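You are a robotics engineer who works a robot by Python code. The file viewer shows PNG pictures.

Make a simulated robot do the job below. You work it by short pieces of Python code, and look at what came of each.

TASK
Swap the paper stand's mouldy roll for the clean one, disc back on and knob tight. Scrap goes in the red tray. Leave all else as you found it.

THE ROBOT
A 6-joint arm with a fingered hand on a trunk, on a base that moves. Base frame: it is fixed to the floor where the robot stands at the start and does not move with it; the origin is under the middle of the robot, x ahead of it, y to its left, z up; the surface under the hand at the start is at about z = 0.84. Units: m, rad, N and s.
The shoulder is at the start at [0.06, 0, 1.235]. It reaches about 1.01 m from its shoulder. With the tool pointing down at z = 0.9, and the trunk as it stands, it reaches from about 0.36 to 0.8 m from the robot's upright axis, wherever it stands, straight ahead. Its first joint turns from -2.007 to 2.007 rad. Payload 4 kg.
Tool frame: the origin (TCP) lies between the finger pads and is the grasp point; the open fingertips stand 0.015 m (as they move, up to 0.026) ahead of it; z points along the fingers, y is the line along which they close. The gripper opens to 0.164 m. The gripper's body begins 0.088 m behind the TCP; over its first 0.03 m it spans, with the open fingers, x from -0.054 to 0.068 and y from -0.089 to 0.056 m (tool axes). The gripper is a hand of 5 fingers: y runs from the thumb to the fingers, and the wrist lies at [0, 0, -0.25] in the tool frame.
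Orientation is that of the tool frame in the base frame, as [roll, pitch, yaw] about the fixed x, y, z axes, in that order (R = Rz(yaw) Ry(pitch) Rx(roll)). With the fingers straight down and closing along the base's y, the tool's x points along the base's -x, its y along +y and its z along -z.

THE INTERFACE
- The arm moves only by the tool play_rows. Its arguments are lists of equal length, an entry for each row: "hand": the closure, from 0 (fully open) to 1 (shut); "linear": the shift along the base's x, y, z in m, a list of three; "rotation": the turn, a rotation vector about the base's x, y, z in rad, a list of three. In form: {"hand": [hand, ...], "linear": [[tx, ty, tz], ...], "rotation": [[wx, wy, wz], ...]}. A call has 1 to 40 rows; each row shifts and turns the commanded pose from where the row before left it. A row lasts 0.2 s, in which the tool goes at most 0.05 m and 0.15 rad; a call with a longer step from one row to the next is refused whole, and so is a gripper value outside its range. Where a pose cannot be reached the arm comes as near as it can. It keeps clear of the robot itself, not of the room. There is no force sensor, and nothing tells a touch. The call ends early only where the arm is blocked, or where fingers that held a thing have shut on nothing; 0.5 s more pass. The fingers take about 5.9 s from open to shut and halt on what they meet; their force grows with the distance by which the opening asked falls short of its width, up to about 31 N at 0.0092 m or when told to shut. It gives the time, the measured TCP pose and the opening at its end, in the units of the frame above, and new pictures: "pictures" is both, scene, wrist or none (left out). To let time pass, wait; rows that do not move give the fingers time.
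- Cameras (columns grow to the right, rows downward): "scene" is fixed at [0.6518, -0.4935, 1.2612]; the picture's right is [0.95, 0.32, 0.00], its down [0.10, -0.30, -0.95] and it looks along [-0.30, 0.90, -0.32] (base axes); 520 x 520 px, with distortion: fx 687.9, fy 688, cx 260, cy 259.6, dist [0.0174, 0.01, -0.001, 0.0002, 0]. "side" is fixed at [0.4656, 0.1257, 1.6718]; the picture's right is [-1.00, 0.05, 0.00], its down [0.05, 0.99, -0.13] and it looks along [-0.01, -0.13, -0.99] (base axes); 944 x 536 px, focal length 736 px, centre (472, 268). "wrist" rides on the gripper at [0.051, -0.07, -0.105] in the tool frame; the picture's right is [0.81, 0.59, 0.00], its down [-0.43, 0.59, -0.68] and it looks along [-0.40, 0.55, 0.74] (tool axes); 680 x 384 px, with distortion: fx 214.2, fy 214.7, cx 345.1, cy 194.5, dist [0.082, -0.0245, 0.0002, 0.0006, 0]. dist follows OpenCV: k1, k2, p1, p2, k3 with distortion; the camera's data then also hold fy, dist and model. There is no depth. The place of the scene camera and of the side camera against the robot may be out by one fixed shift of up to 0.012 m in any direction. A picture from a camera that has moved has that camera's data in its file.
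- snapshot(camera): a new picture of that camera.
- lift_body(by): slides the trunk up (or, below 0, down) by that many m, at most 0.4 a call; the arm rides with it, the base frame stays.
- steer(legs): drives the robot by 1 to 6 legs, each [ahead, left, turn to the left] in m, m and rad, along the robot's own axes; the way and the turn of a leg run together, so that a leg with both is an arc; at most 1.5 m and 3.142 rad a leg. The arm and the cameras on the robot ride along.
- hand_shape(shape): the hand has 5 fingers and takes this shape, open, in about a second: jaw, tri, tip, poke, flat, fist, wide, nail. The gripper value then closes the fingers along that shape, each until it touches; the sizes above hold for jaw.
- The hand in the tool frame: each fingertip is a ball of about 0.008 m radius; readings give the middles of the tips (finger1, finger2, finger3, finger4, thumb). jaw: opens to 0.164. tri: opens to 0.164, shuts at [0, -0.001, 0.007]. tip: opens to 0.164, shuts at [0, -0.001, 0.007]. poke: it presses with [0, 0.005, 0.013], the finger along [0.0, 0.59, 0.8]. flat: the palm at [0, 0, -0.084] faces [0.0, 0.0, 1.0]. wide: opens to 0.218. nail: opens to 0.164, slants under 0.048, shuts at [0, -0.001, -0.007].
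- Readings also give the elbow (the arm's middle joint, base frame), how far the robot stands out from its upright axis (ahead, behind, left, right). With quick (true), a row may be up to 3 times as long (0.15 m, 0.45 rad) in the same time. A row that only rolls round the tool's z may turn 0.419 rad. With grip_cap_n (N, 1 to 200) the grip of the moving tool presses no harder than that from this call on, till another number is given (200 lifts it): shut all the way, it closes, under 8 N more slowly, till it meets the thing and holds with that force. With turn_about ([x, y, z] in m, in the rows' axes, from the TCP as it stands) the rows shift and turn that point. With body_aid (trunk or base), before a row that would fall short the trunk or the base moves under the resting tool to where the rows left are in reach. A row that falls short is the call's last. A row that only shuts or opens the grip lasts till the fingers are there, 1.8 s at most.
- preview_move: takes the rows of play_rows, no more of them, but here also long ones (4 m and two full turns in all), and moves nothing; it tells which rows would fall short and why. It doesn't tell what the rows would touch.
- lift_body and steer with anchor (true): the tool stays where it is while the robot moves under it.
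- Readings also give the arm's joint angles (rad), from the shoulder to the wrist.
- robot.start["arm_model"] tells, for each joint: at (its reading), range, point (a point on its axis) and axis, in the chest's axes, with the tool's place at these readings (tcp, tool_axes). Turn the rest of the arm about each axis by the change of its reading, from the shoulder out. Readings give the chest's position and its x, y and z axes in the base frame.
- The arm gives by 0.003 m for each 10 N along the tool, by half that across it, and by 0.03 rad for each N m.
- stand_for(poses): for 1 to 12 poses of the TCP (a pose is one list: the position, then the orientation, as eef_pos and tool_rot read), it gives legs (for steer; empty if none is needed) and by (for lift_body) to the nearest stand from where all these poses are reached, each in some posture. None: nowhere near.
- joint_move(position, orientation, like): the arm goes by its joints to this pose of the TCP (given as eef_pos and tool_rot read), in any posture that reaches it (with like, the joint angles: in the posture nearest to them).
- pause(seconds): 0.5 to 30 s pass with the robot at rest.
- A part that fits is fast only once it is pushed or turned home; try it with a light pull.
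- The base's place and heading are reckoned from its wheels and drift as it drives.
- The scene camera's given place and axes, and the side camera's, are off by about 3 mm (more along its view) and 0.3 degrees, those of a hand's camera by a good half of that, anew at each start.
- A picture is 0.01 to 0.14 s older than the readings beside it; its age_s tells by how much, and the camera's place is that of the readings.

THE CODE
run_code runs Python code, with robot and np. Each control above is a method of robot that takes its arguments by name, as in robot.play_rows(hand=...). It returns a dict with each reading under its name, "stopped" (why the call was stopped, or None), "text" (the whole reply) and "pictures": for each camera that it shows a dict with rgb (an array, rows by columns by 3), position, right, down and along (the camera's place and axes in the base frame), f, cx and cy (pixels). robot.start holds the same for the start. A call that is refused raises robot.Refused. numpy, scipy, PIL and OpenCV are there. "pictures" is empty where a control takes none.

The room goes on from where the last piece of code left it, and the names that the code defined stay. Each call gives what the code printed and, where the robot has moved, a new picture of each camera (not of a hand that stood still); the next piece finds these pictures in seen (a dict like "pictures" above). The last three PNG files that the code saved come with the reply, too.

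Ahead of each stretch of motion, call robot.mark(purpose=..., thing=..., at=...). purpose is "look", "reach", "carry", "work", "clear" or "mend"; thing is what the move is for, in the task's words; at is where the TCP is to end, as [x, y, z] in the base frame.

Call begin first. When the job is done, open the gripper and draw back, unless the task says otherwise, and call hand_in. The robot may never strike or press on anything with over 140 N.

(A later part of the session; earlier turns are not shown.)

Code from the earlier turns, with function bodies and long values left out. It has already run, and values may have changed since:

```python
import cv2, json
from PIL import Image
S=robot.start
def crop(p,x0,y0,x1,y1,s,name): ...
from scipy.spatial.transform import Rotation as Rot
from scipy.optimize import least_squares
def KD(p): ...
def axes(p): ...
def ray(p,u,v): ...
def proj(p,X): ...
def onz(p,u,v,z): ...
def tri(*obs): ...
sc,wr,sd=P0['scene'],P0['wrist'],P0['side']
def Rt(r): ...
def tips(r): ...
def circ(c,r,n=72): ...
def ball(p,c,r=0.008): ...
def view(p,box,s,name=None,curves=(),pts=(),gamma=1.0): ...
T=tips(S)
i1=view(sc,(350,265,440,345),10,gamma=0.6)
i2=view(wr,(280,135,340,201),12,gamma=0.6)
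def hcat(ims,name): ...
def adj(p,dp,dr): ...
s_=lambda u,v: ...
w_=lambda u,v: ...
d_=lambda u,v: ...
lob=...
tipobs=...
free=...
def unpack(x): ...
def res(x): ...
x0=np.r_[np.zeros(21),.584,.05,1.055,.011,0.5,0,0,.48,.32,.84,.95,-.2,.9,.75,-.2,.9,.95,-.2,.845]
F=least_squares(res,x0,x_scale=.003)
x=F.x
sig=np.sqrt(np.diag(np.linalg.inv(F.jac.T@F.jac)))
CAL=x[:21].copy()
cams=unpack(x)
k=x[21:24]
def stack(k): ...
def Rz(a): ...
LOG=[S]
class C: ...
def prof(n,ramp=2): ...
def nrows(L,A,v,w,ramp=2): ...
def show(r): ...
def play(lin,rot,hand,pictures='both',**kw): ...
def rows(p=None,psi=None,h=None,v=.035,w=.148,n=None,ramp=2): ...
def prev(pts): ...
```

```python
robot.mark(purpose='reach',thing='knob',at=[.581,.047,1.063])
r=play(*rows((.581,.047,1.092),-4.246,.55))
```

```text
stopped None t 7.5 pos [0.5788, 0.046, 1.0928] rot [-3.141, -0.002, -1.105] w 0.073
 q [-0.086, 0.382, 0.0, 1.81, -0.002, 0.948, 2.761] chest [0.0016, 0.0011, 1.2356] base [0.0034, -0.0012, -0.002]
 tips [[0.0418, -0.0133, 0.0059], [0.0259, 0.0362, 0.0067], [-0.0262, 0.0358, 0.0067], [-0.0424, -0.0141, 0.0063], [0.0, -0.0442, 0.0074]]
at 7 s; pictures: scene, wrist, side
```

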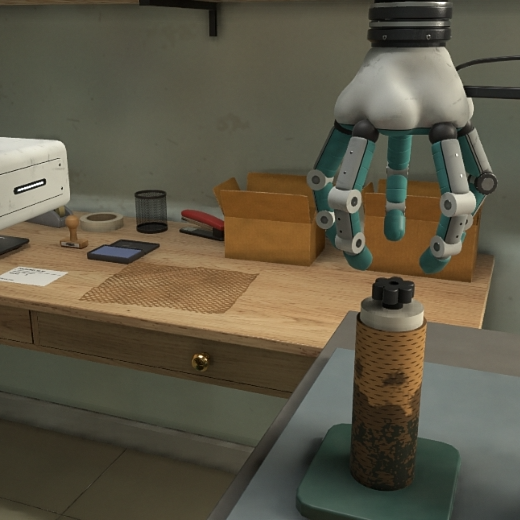

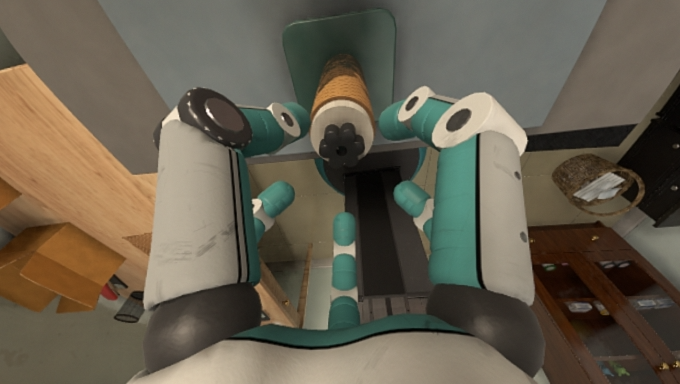

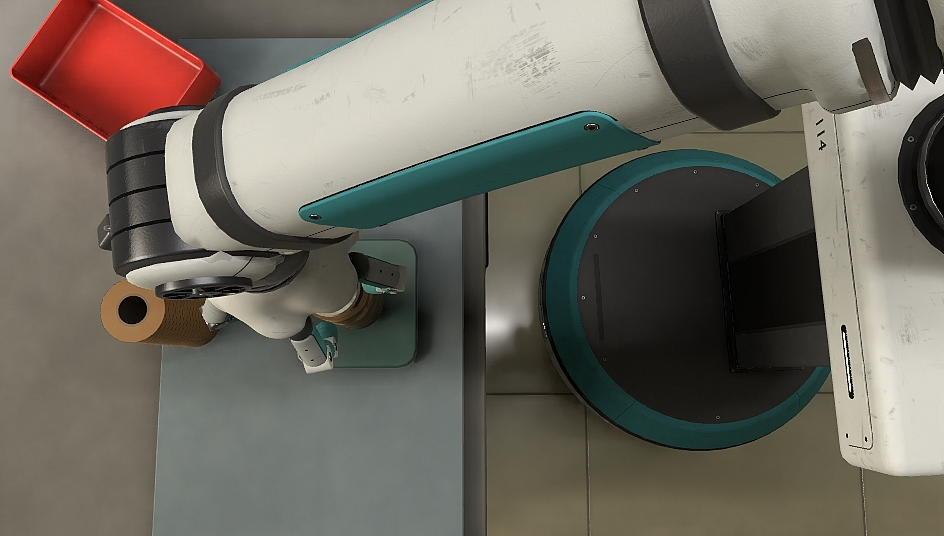

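```python
r1=r;w1=r['pictures']['wrist'];s1=r['pictures']['scene']
def SC(p): return adj(p,CAL[0:3]+CAL[3:6],CAL[6:9])
def SD(p): return adj(p,CAL[0:3]+CAL[9:12],CAL[12:15])
for rr,w in((S,wr),(r1,w1),(r1,seen['wrist'])):
    R=Rt(rr);print((w['position']-rr['eef_pos'])@R,axes(w)@R)
AM=S['arm_model']
def fk(r):
    q=np.array(r['joint angles'])-AM['at'];p=np.array(AM['tcp']);R=np.array(AM['tool_axes']).T
    for i in range(6,-1,-1):
        a=np.array(AM['axis'][i],float)
        if not a.any():continue
        M=Rot.from_rotvec(a/np.linalg.norm(a)*q[i]).as_matrix();o=np.array(AM['point'][i]);p=o+M@(p-o);R=M@R
    A=np.array(r['chest axes']).T
    return np.array(r['chest position'])+A@p,A@R
print(fk(S)[0],fk(r1)[0])
def stack(k): return [circ(k,.018),circ(k,.004),circ(k-[0,0,.0185],.026),circ(k-[0,0,.0305],.026),circ(k-[0,0,.0305],.029),circ([k[0],k[1],.873],.029)]
hcat([view(w1,(295,45,395,185),7,gamma=.55),view(w1,(295,45,395,185),7,None,stack(k),gamma=.55)],'a.png')
p=SC(s1);view(p,(300,180,480,340),6,'b.png',[ball(p,t) for t in tips(r1)])
view(w1,(230,80,460,260),6,'c.png',[ball(w1,t) for t in tips(r1)],gamma=.7)
```

```text
[ 0.0514 -0.0689 -0.1052] [[ 0.8084  0.5886  0.0006]
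 [-0.4313  0.5931 -0.6798]
 [-0.4004  0.5494  0.7334]]
[ 0.0515 -0.0707 -0.1068] [[ 0.8094  0.5873 -0.0011]
 [-0.4327  0.5953 -0.677 ]
 [-0.397   0.5485  0.736 ]]
[ 0.0515 -0.0707 -0.1068] [[ 0.8094  0.5873 -0.0011]
 [-0.4327  0.5953 -0.677 ]
 [-0.397   0.5485  0.736 ]]
[0.5073 0.0188 1.1373] [0.5777 0.0442 1.0949]
at 7 s; pictures: a.png, b.png, c.png
```

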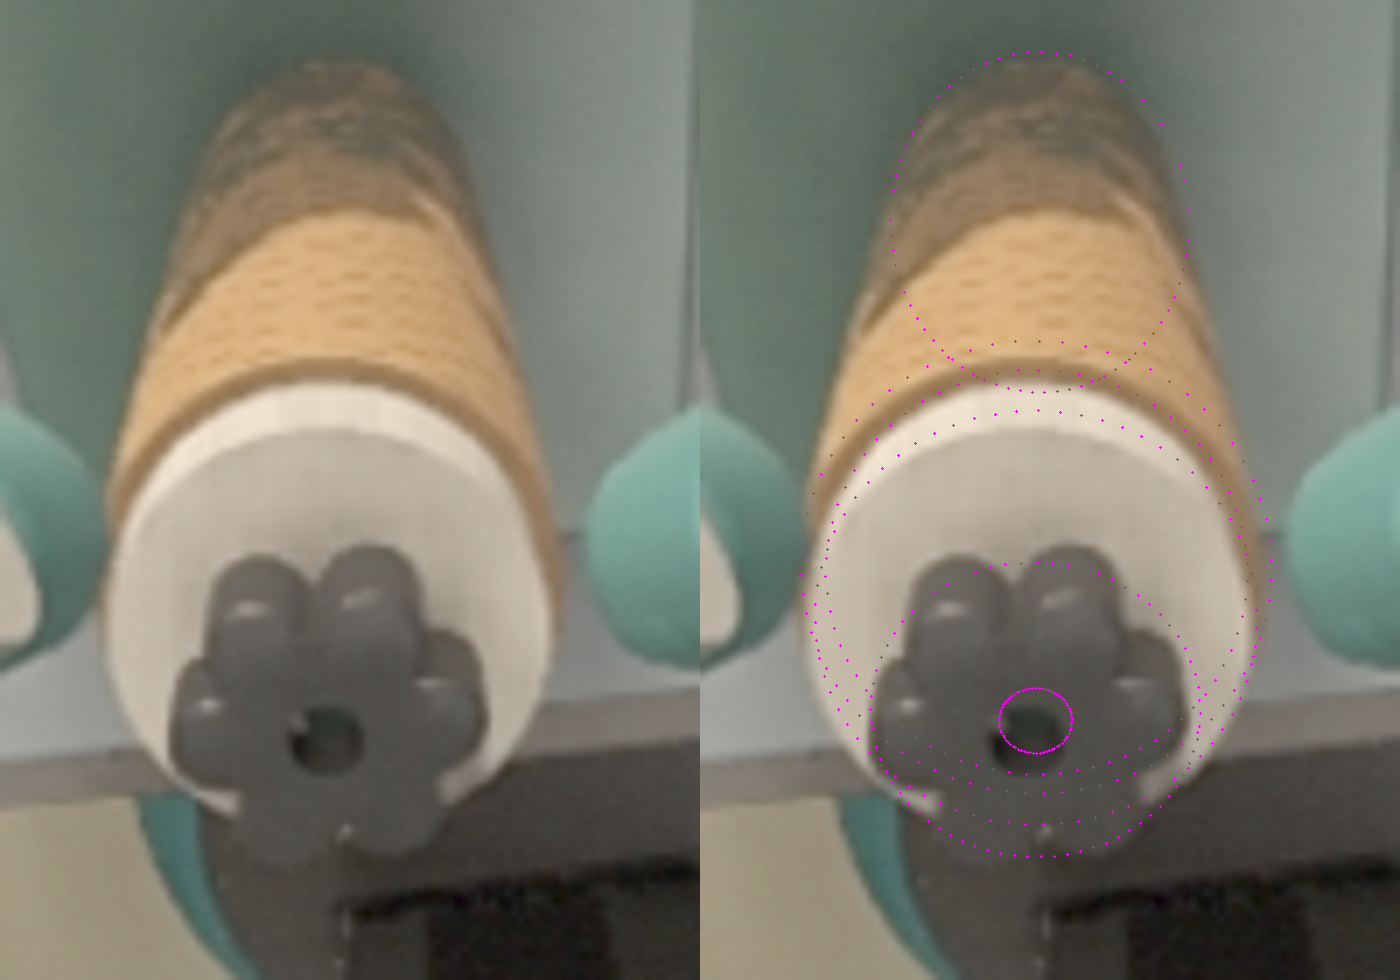

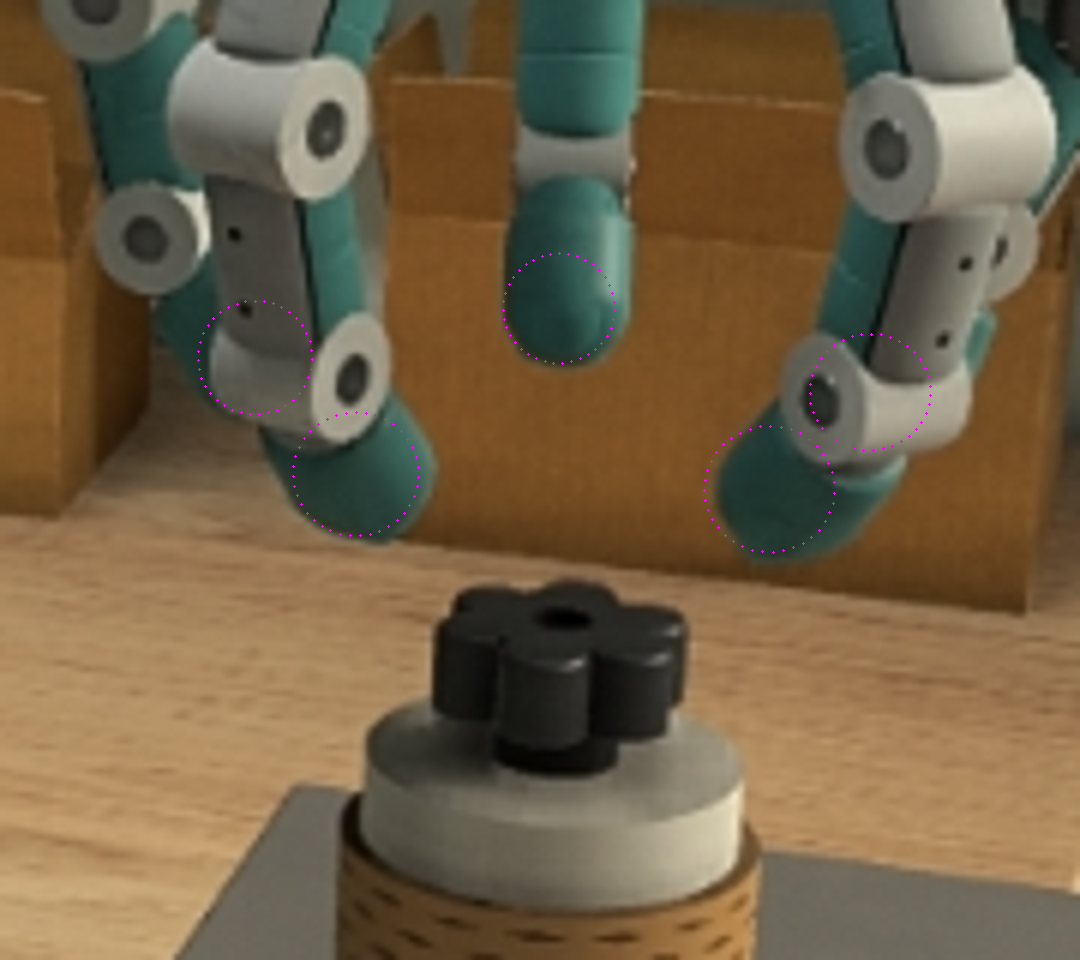

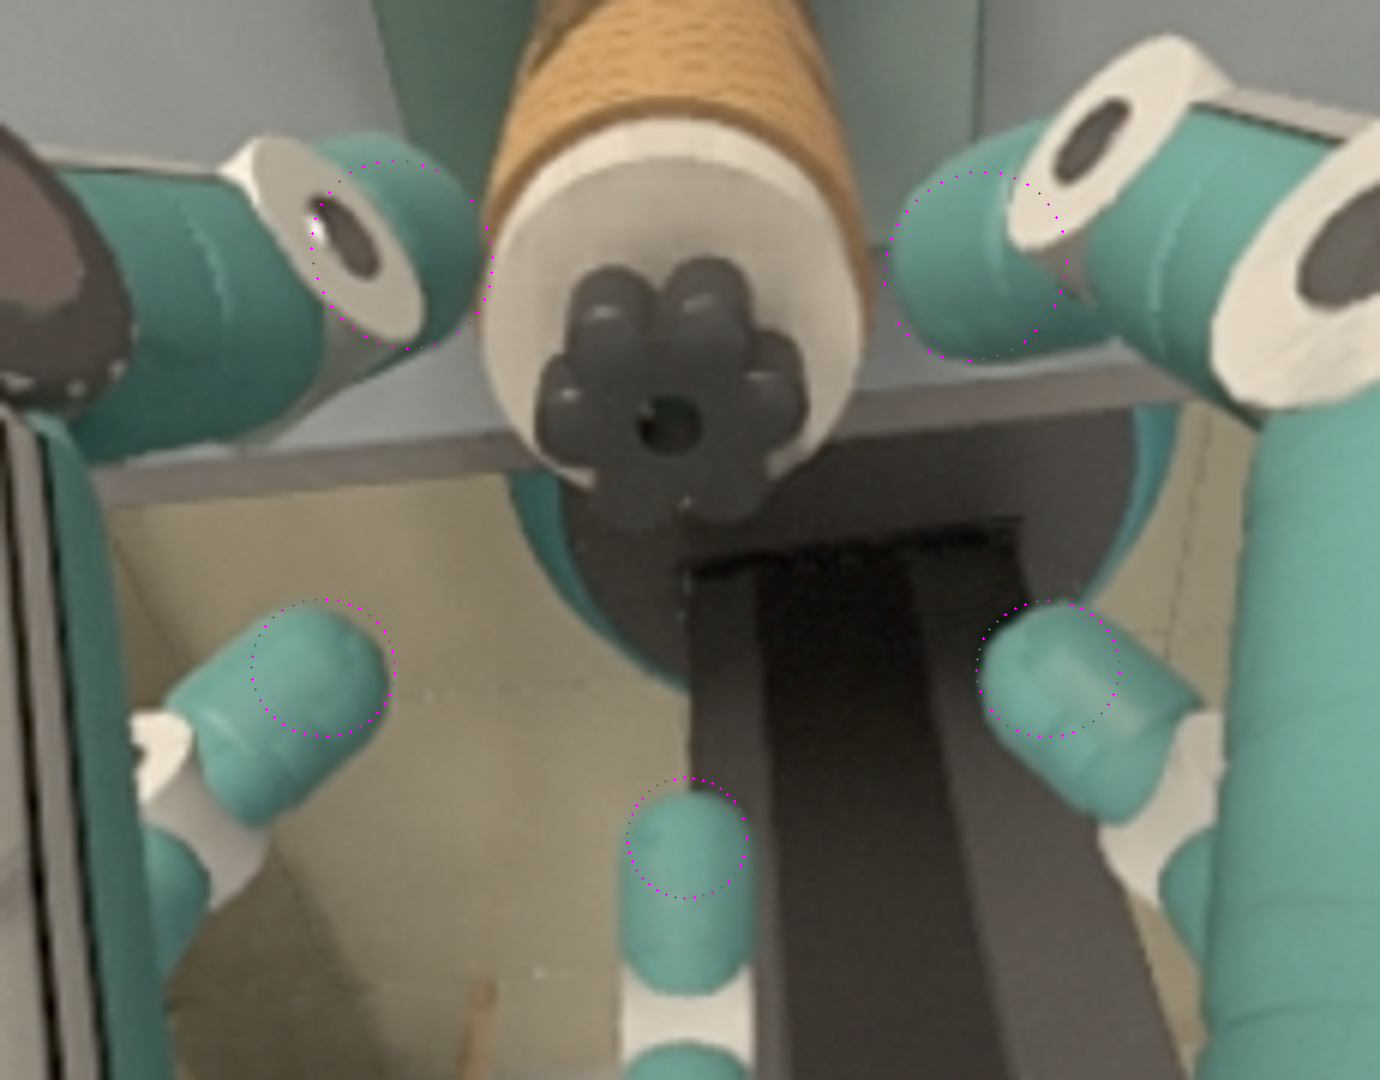

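```python
print(tri((wr,*w_(1230,553)),(w1,295+327/7,45+741/7)))
for z in(1.052,1.054,1.056): print(onz(wr,*w_(1230,553),z),onz(w1,295+327/7,45+741/7,z))
# nominal mount: azimuth -54deg
az=np.radians(36);el=np.arcsin(.7355)
MA=np.array([[np.cos(az),np.sin(az),0],[-np.sin(az)*np.sin(el),np.cos(az)*np.sin(el),-np.cos(el)],[-np.sin(az)*np.cos(el),np.cos(az)*np.cos(el),np.sin(el)]])
MP=np.array([.051,-.0700,-.1053])
def toolpose(w):
    R=axes(w).T@MA;return w['position']-R@MP,R
for w in(wr,w1):
    p,R=toolpose(w);print(p,Rot.from_matrix(R).as_euler('xyz'))
```

```text
(array([0.5803, 0.0481, 1.0569]), [array([-0.    ,  0.0001,  0.    ]), array([ 0.    , -0.0001, -0.    ])])
[0.5836 0.0508 1.052 ] [0.5775 0.0485 1.052 ]
[0.5823 0.0497 1.054 ] [0.5787 0.0483 1.054 ]
[0.581  0.0487 1.056 ] [0.5798 0.0481 1.056 ]
[0.5093 0.0211 1.1367] [-3.1412 -0.0007  3.1412]
[0.5796 0.0457 1.0942] [-3.1411 -0.0033 -1.1043]
at 7 s; pictures: none, as the robot has not moved
```

```python
C.p=np.array([.5796,.046,1.0935]);AX=np.array([.5804,.0478])
def cat(*segs): return [np.concatenate([s[i] for s in segs]) for i in range(3)]
def hold(h,n=1): return np.zeros((n,3)),np.zeros((n,3)),np.full(n,h)
r=play(*cat(rows((*AX,1.0555),None,.68,v=.012),hold(.88),hold(.88,2)))
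print(toolpose(r['pictures']['wrist'])[0])
def close(r,name='a.png',cs=(),cw=(),sbox=(320,210,470,360),wbox=(270,100,420,250)):
    hcat([view(SC(r['pictures']['scene']),sbox,6,None,cs,gamma=.7),view(r['pictures']['wrist'],wbox,6,None,cw,gamma=.6)],name)
close(r)
```

```text
stopped None t 11.1 pos [0.5807, 0.0468, 1.0548] rot [-3.139, -0.002, -1.105] w 0.0296
 q [-0.087, 0.442, 0.0, 1.833, 0.0, 0.864, 2.763] chest [0.0024, 0.0003, 1.2346] base [0.0034, -0.0012, -0.002]
 tips [[0.0197, -0.0057, 0.0061], [0.0107, 0.0161, 0.0051], [-0.0115, 0.017, 0.0059], [-0.022, -0.0057, 0.0062], [-0.0007, -0.0223, 0.005]]
[0.5798 0.0473 1.0566]
at 11 s; pictures: scene, wrist, side, a.png
```

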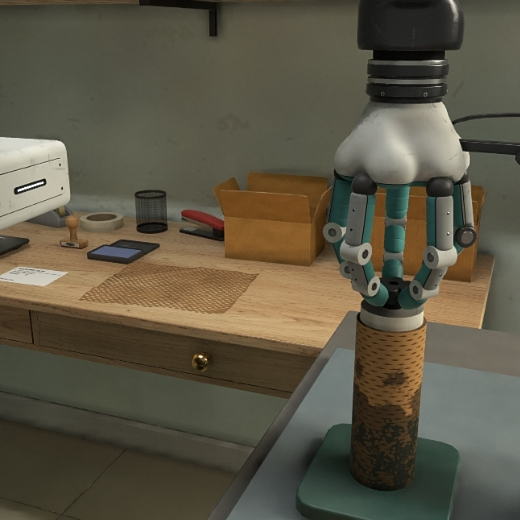

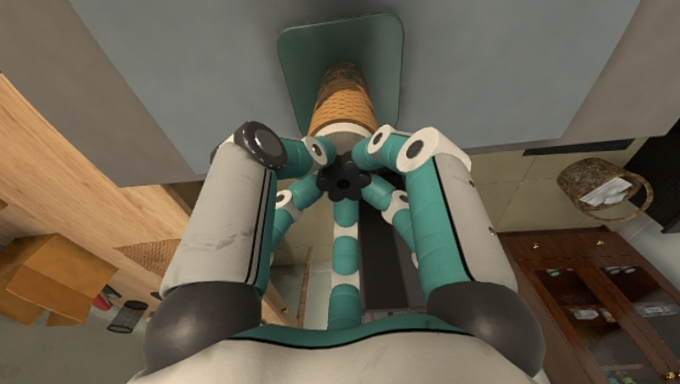

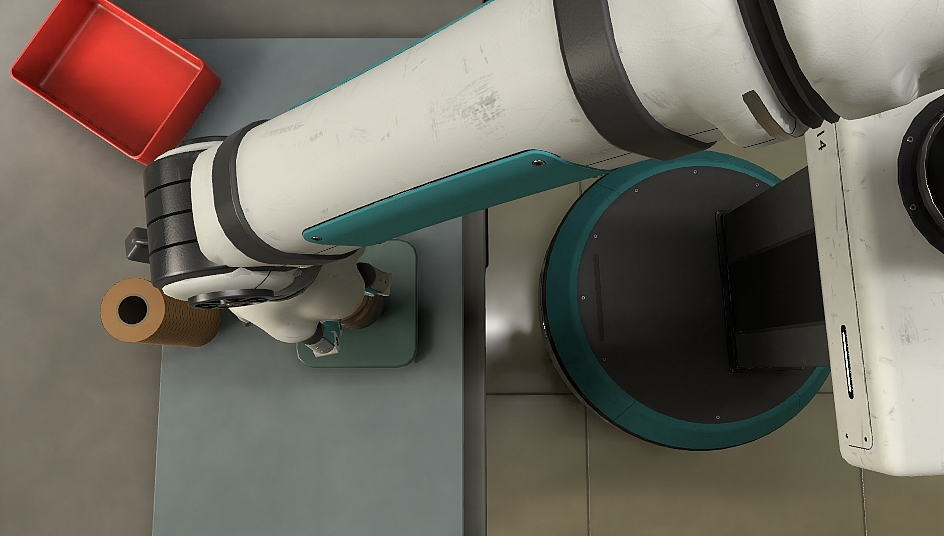

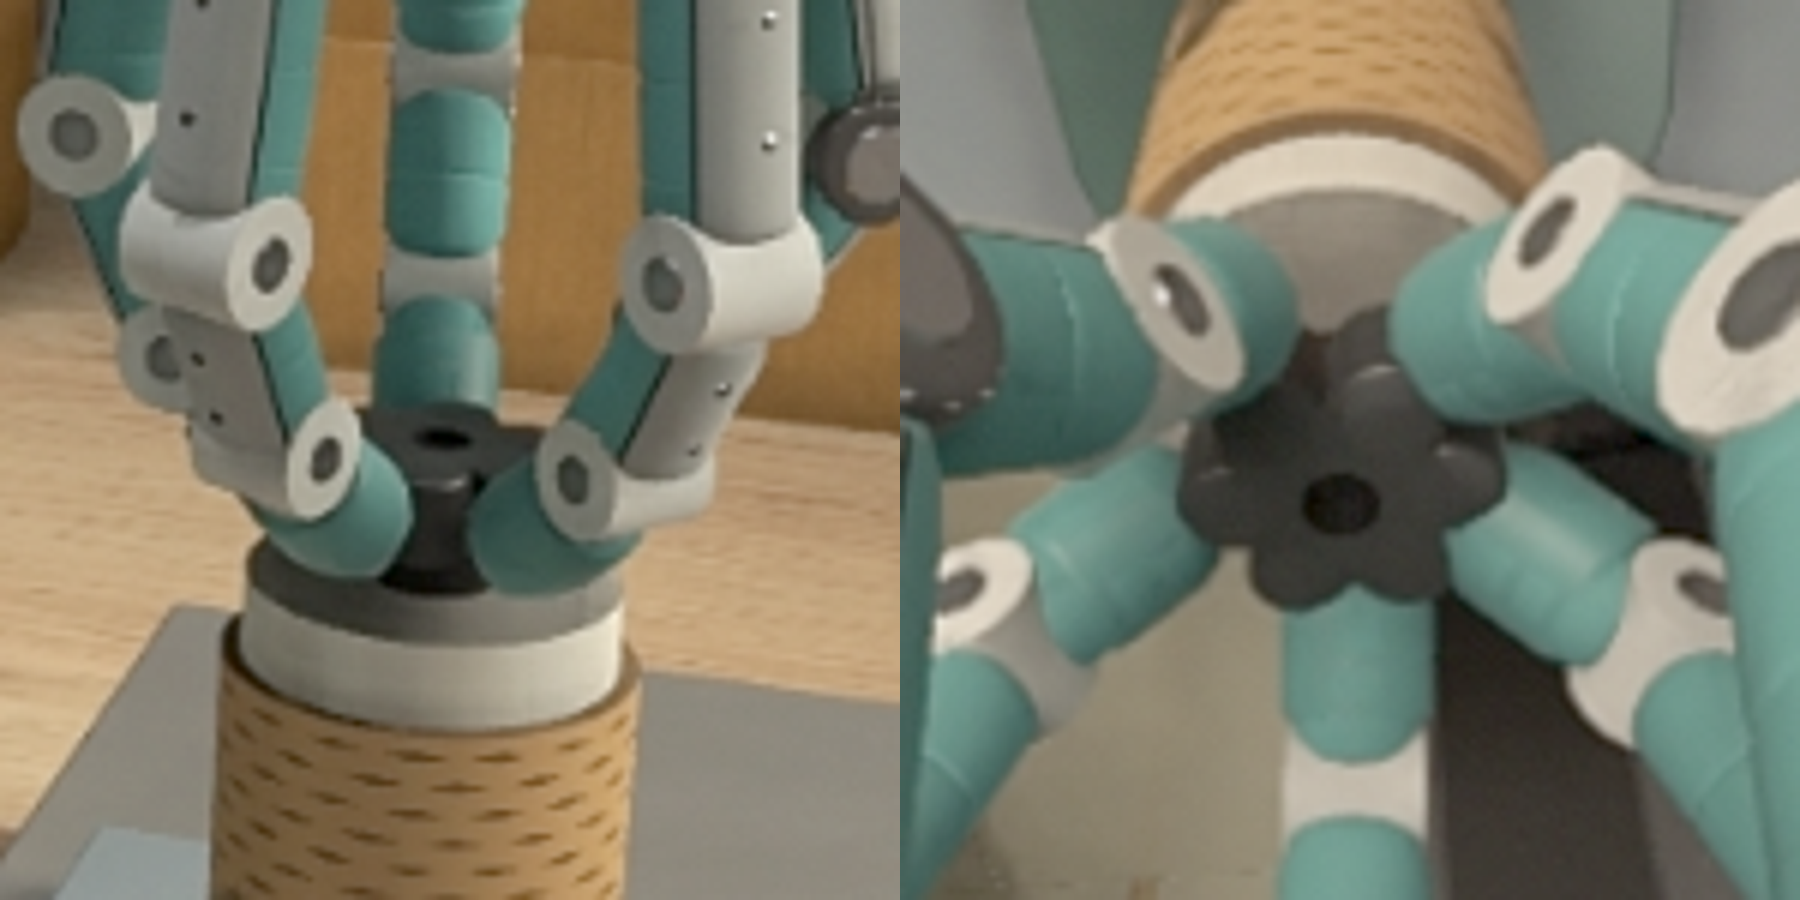

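```python
rg=r
robot.mark(purpose='work',thing='knob',at=[*AX,1.056])
r=play(*rows(C.p+[0,0,.0001],C.psi+.45,.9,w=.13))
print(toolpose(r['pictures']['wrist'])[0]);close(r)
```

```text
stopped None t 12.7 pos [0.5805, 0.0465, 1.0545] rot [3.14, 0.003, -0.656] w 0.0301
 q [-0.086, 0.445, 0.0, 1.829, 0.002, 0.869, 2.311] chest [0.0022, 0.0003, 1.2346] base [0.0034, -0.0012, -0.002]
 tips [[0.0187, -0.0006, 0.0042], [0.01, 0.0156, 0.0054], [-0.0101, 0.0159, 0.0052], [-0.0205, -0.0061, 0.0063], [-0.0008, -0.0233, 0.0054]]
[0.5793 0.0465 1.0558]
at 13 s; pictures: scene, wrist, side, a.png
```

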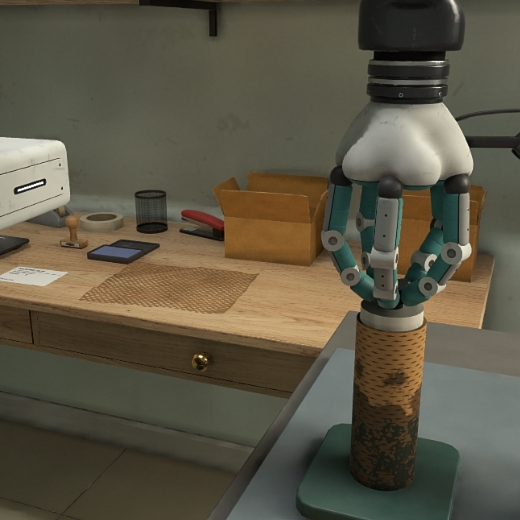

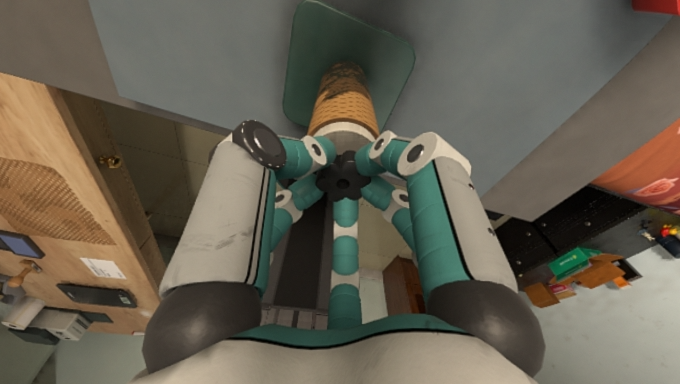

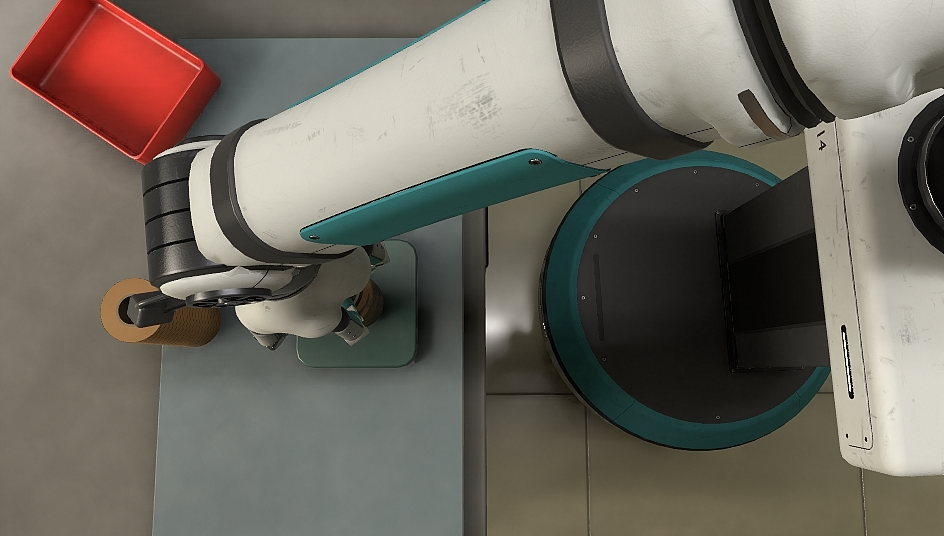

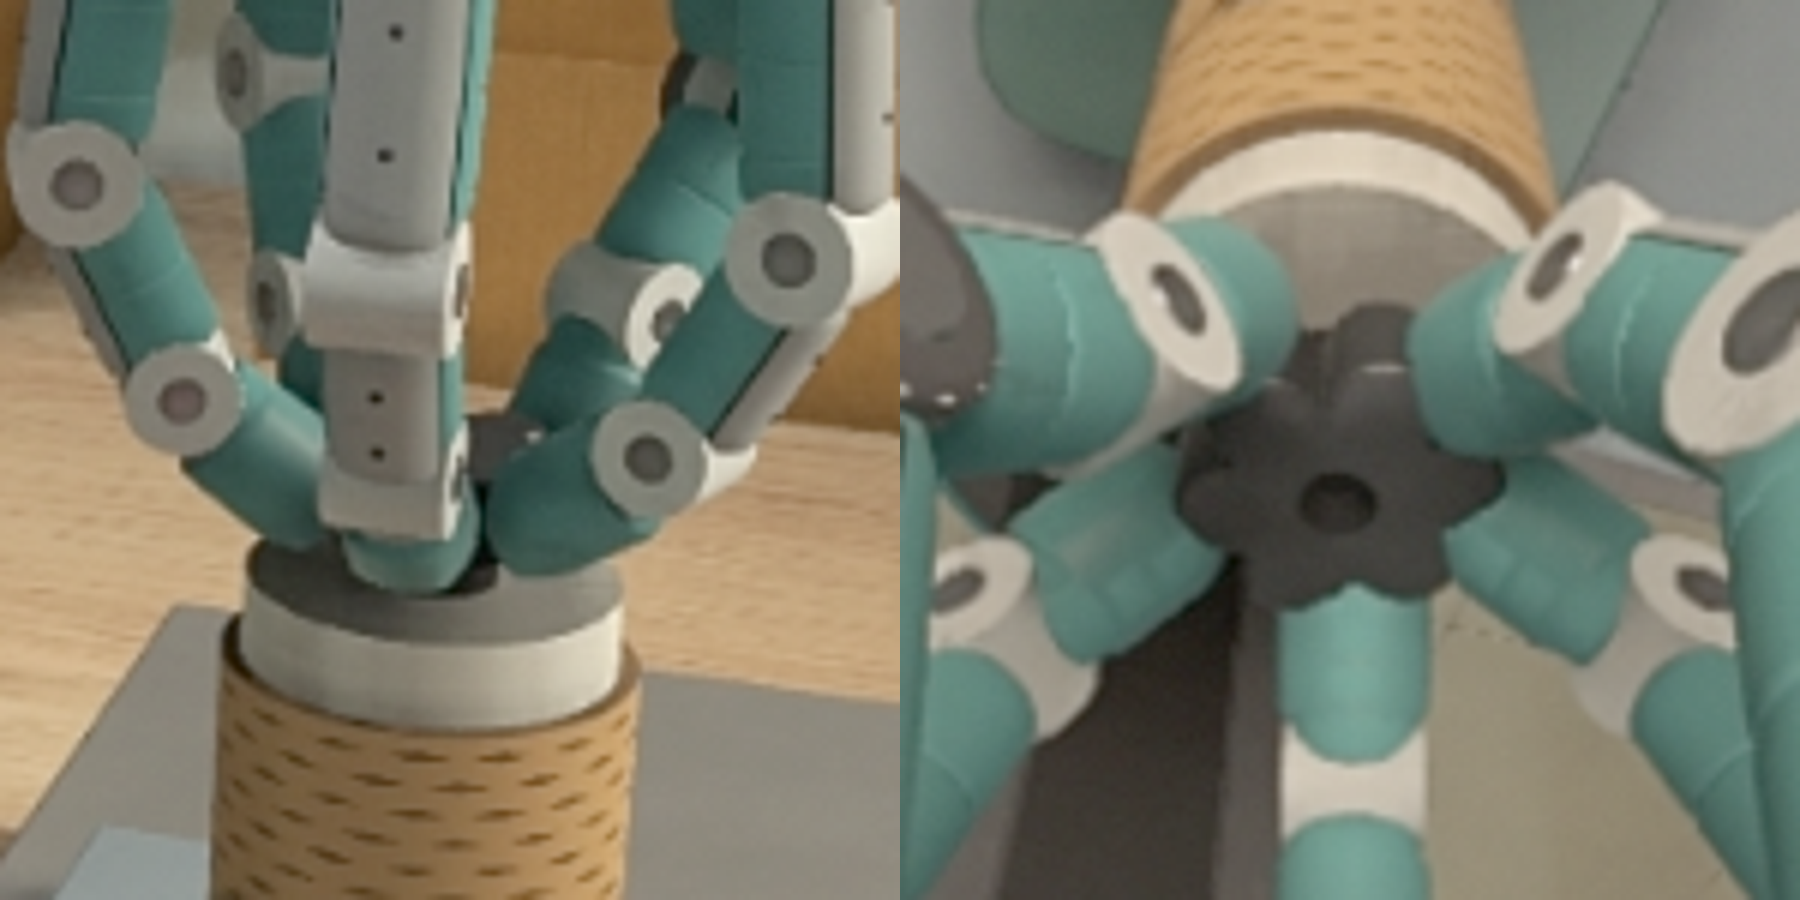

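```python
r=play(*rows(C.p+[0,0,.0009],-4.246+2.513,.9,ramp=1))
print(toolpose(r['pictures']['wrist'])[0]);close(r)
hcat([view(x['pictures']['scene'],(365,265,425,335),12,gamma=.5) for x in(rg,r)],'b.png')
```

```text
stopped None t 16.1 pos [0.5813, 0.0466, 1.0555] rot [-3.14, 0.003, 1.413] w 0.0302
 q [-0.089, 0.445, 0.0, 1.824, -0.003, 0.874, 0.25] chest [0.0028, 0.0016, 1.235] base [0.0034, -0.0012, -0.002]
 tips [[0.02, -0.0039, 0.005], [0.0103, 0.0124, 0.005], [-0.0083, 0.0151, 0.0052], [-0.019, -0.0014, 0.0039], [0.0006, -0.0245, 0.0059]]
[0.5823 0.0482 1.0566]
at 16 s; pictures: scene, wrist, side, a.png, b.png
```

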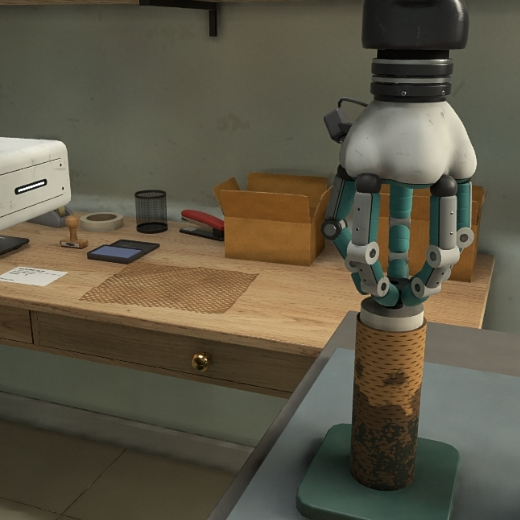

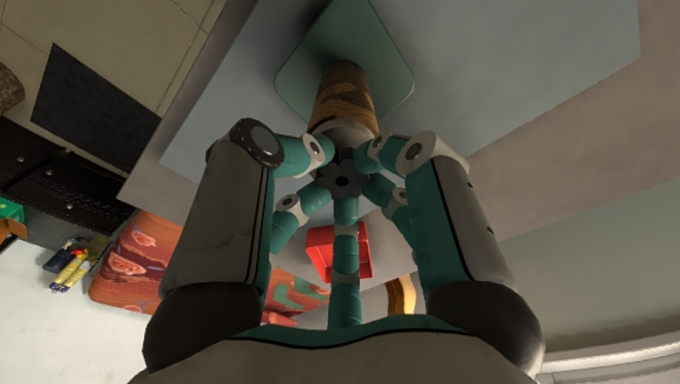

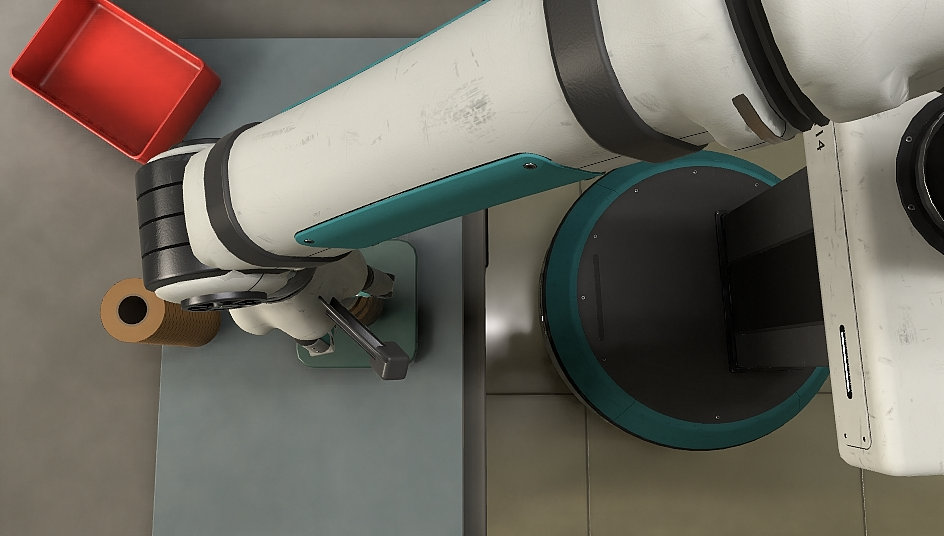

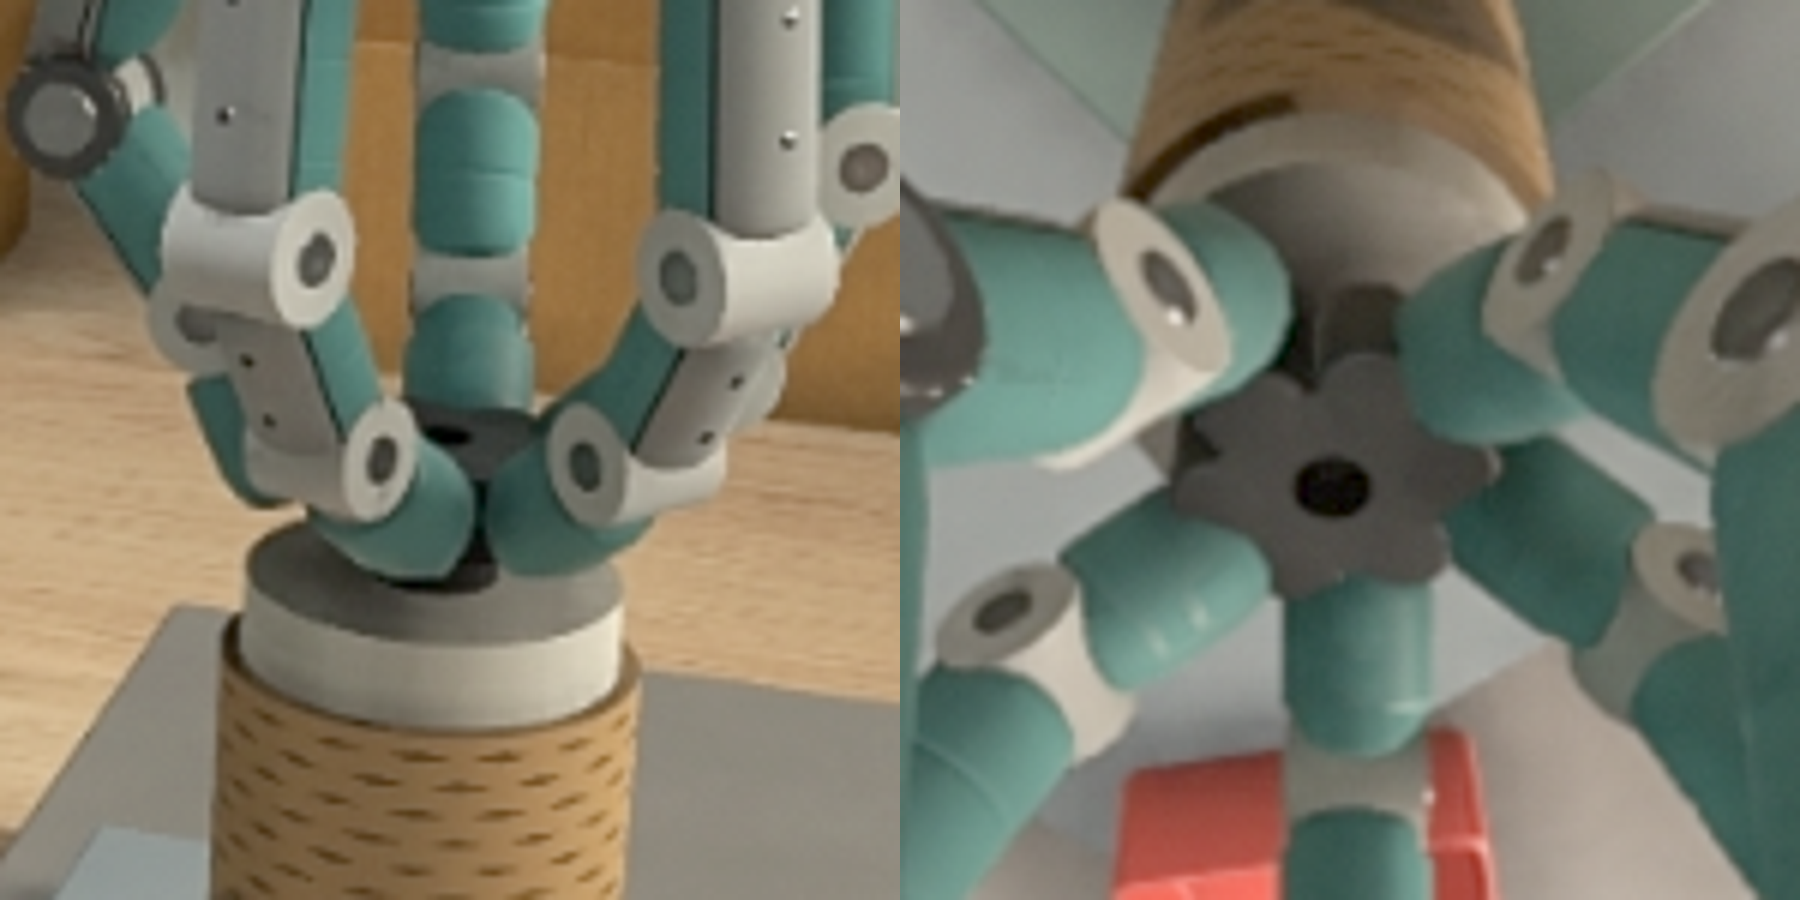

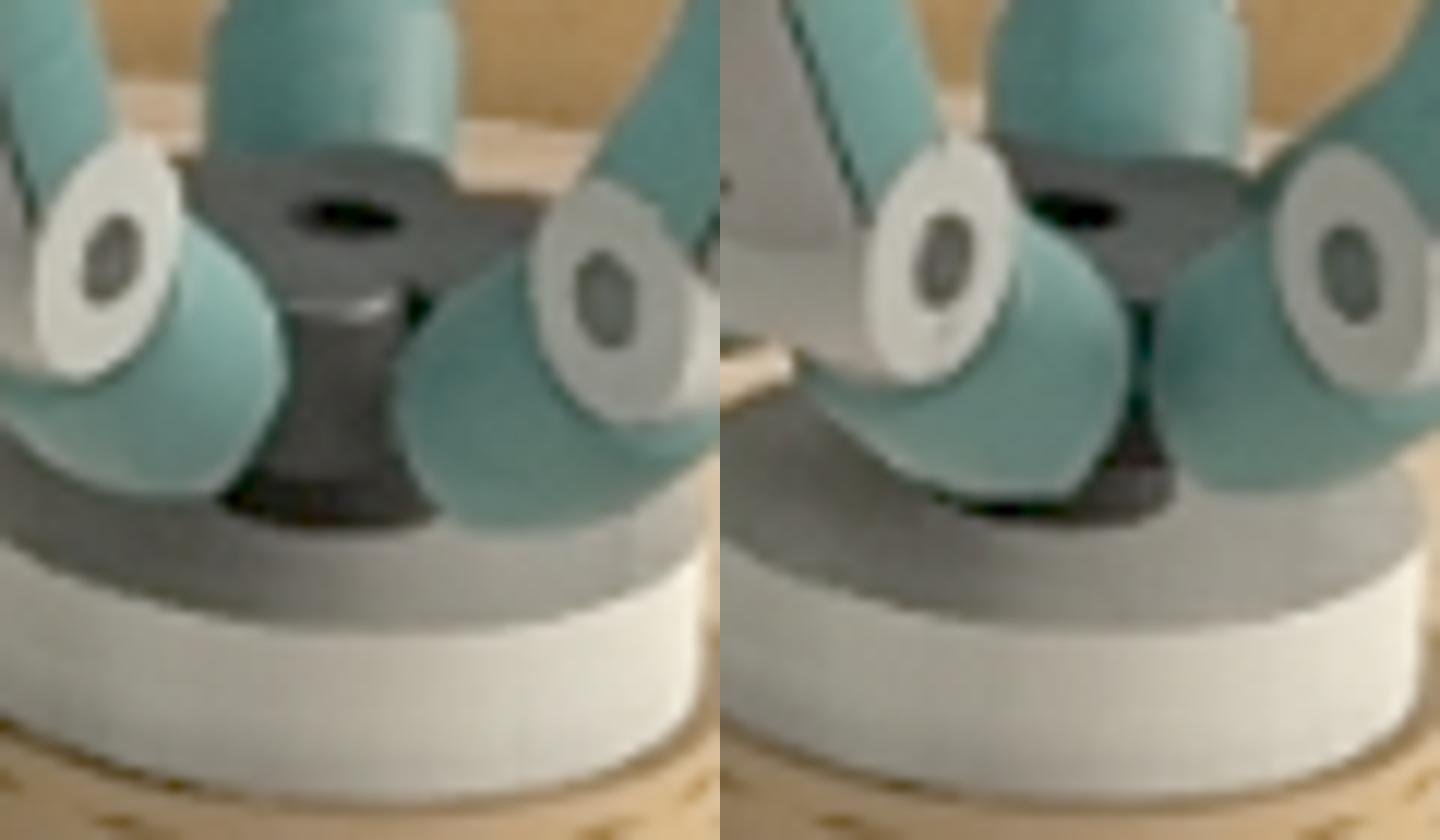

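```python
def shift(a,b,box):
    x0,y0,x1,y1=box
    A=cv2.cvtColor(np.asarray(a['rgb']).astype(np.uint8),cv2.COLOR_RGB2GRAY)[y0:y1,x0:x1].astype(np.float32)
    B=cv2.cvtColor(np.asarray(b['rgb']).astype(np.uint8),cv2.COLOR_RGB2GRAY)[y0:y1,x0:x1].astype(np.float32)
    W=np.eye(2,3,dtype=np.float32)
    c,W=cv2.findTransformECC(A,B,W,cv2.MOTION_TRANSLATION,(3,100,1e-6),None,3);return W[:,2],round(c,3)
print('base',shift(sd,seen['side'],(535,200,700,440)))
print('chest',shift(sd,seen['side'],(820,300,940,480)))
print('tray',shift(sd,seen['side'],(0,0,140,130)))
print('stand',shift(sc,seen['scene'],(345,335,435,400)),shift(sc,seen['scene'],(290,420,470,520)))
print(r['text'])
```

```text
base (array([-0.0403,  0.356 ], dtype=float32), 0.976)
chest (array([-2.0998,  0.315 ], dtype=float32), 0.991)
tray (array([-0.0175,  0.0196], dtype=float32), 1.0)
stand (array([ 0.0757, -0.0148], dtype=float32), 0.998) (array([ 0.4129, -0.8687], dtype=float32), 0.954)
clock: 16.1
eef_pos: [0.5813, 0.0466, 1.0555]
tool_rot: [-3.14, 0.003, 1.413]
grip_width: 0.0302
shape: jaw
fingertips: [[0.02, -0.0039, 0.005], [0.0103, 0.0124, 0.005], [-0.0083, 0.0151, 0.0052], [-0.019, -0.0014, 0.0039], [0.0006, -0.0245, 0.0059]]
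joint angles: [-0.089, 0.445, 0.0, 1.824, -0.003, 0.874, 0.25]
elbow: [0.2461, 0.0172, 1.5395]
joints allow a turn about the tool's z of: [2.618, -3.142]
trunk travel left (down, up): [-0.763, 0.227]
robot x, y, heading: [0.0034, -0.0012, -0.002]
stands out: [0.642, 0.308, 0.308, 0.308]
chest position: [0.0028, 0.0016, 1.235]
chest axes: [[1.0, 0.0, -0.0024], [0.0, 1.0, -0.001], [0.0024, 0.001, 1.0]]
at 16 s; pictures: none, as the robot has not moved
```

```python
r=play(*rows(C.p+[0,0,-.0004],C.psi+3.05,.9,ramp=1),grip_cap_n=12)
print(toolpose(r['pictures']['wrist'])[0],r['chest axes']);close(r)
```

```text
stopped None t 21.0 pos [0.5784, 0.047, 1.0575] rot [3.136, 0.002, -1.82] w 0.0308
 q [-0.087, 0.442, 0.0, 1.827, 0.007, 0.878, -2.81] chest [0.0009, 0.0014, 1.2342] base [0.0034, -0.0012, -0.002]
 tips [[0.0198, -0.0045, 0.0046], [0.011, 0.0146, 0.0063], [-0.0109, 0.0142, 0.0057], [-0.0195, -0.0026, 0.0055], [0.0004, -0.0255, 0.0073]]
[0.5787 0.0489 1.0567] [[1.0, -0.0002, -0.0008], [0.0002, 1.0, -0.0011], [0.0008, 0.0011, 1.0]]
at 21 s; pictures: scene, wrist, side, a.png
```

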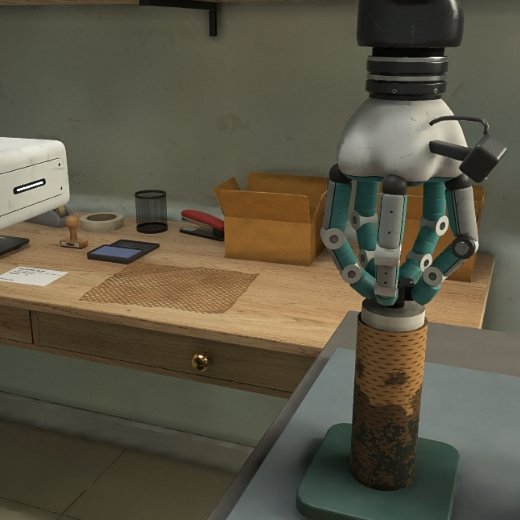

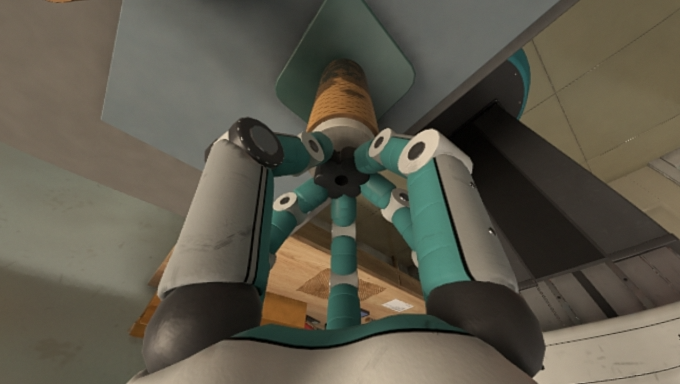

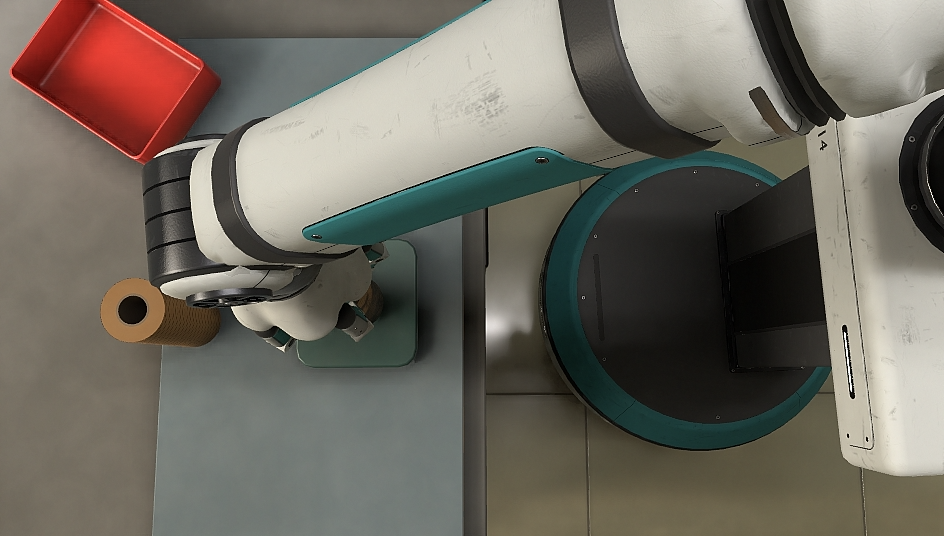

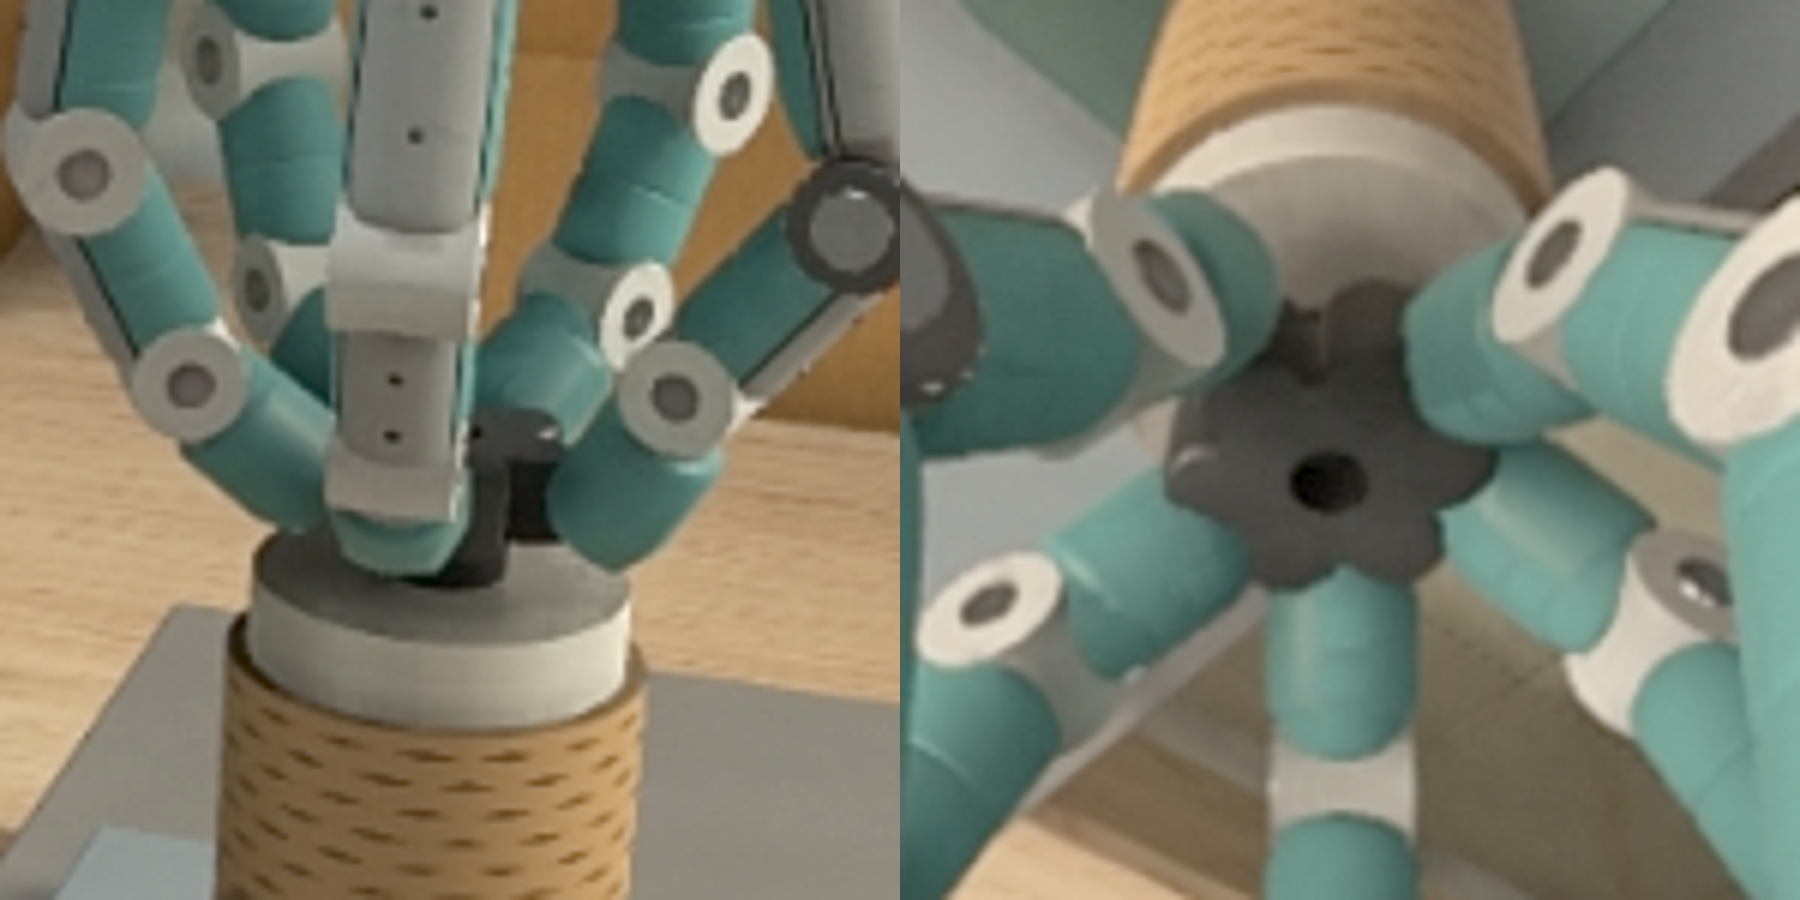

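```python
ra=r
print('stand',shift(sc,seen['scene'],(345,335,435,400)),shift(sc,seen['scene'],(345,440,425,495)))
robot.mark(purpose='work',thing='knob',at=list(C.p+[0,0,.003]))
r=play(*rows(C.p+[0,0,.003],n=2))
print(toolpose(r['pictures']['wrist'])[0],r['chest axes']);close(r)
print('stand',shift(sc,r['pictures']['scene'],(345,335,435,400)),shift(sc,r['pictures']['scene'],(345,440,425,495)))
hcat([view(x['pictures']['scene'],(365,265,425,335),12,gamma=.5) for x in(ra,r)],'b.png')
```

```text
stand (array([ 0.8725, -0.0818], dtype=float32), 0.996) (array([ 0.8879, -0.8865], dtype=float32), 0.921)
stopped None t 21.7 pos [0.5788, 0.0469, 1.058] rot [3.134, 0.003, -1.819] w 0.0308
 q [-0.086, 0.44, 0.0, 1.826, 0.007, 0.881, -2.812] chest [0.002, 0.0015, 1.2356] base [0.0034, -0.0012, -0.002]
 tips [[0.0198, -0.0045, 0.0046], [0.011, 0.0146, 0.0063], [-0.0117, 0.016, 0.0065], [-0.0195, -0.0026, 0.0055], [0.0004, -0.0255, 0.0073]]
[0.5786 0.0475 1.0573] [[1.0, 0.0, -0.0014], [0.0, 1.0, -0.0012], [0.0014, 0.0012, 1.0]]
stand (array([ 1.4209, -0.1757], dtype=float32), 0.98) (array([ 1.1668, -1.0563], dtype=float32), 0.911)
at 22 s; pictures: scene, wrist, side, a.png, b.png
```

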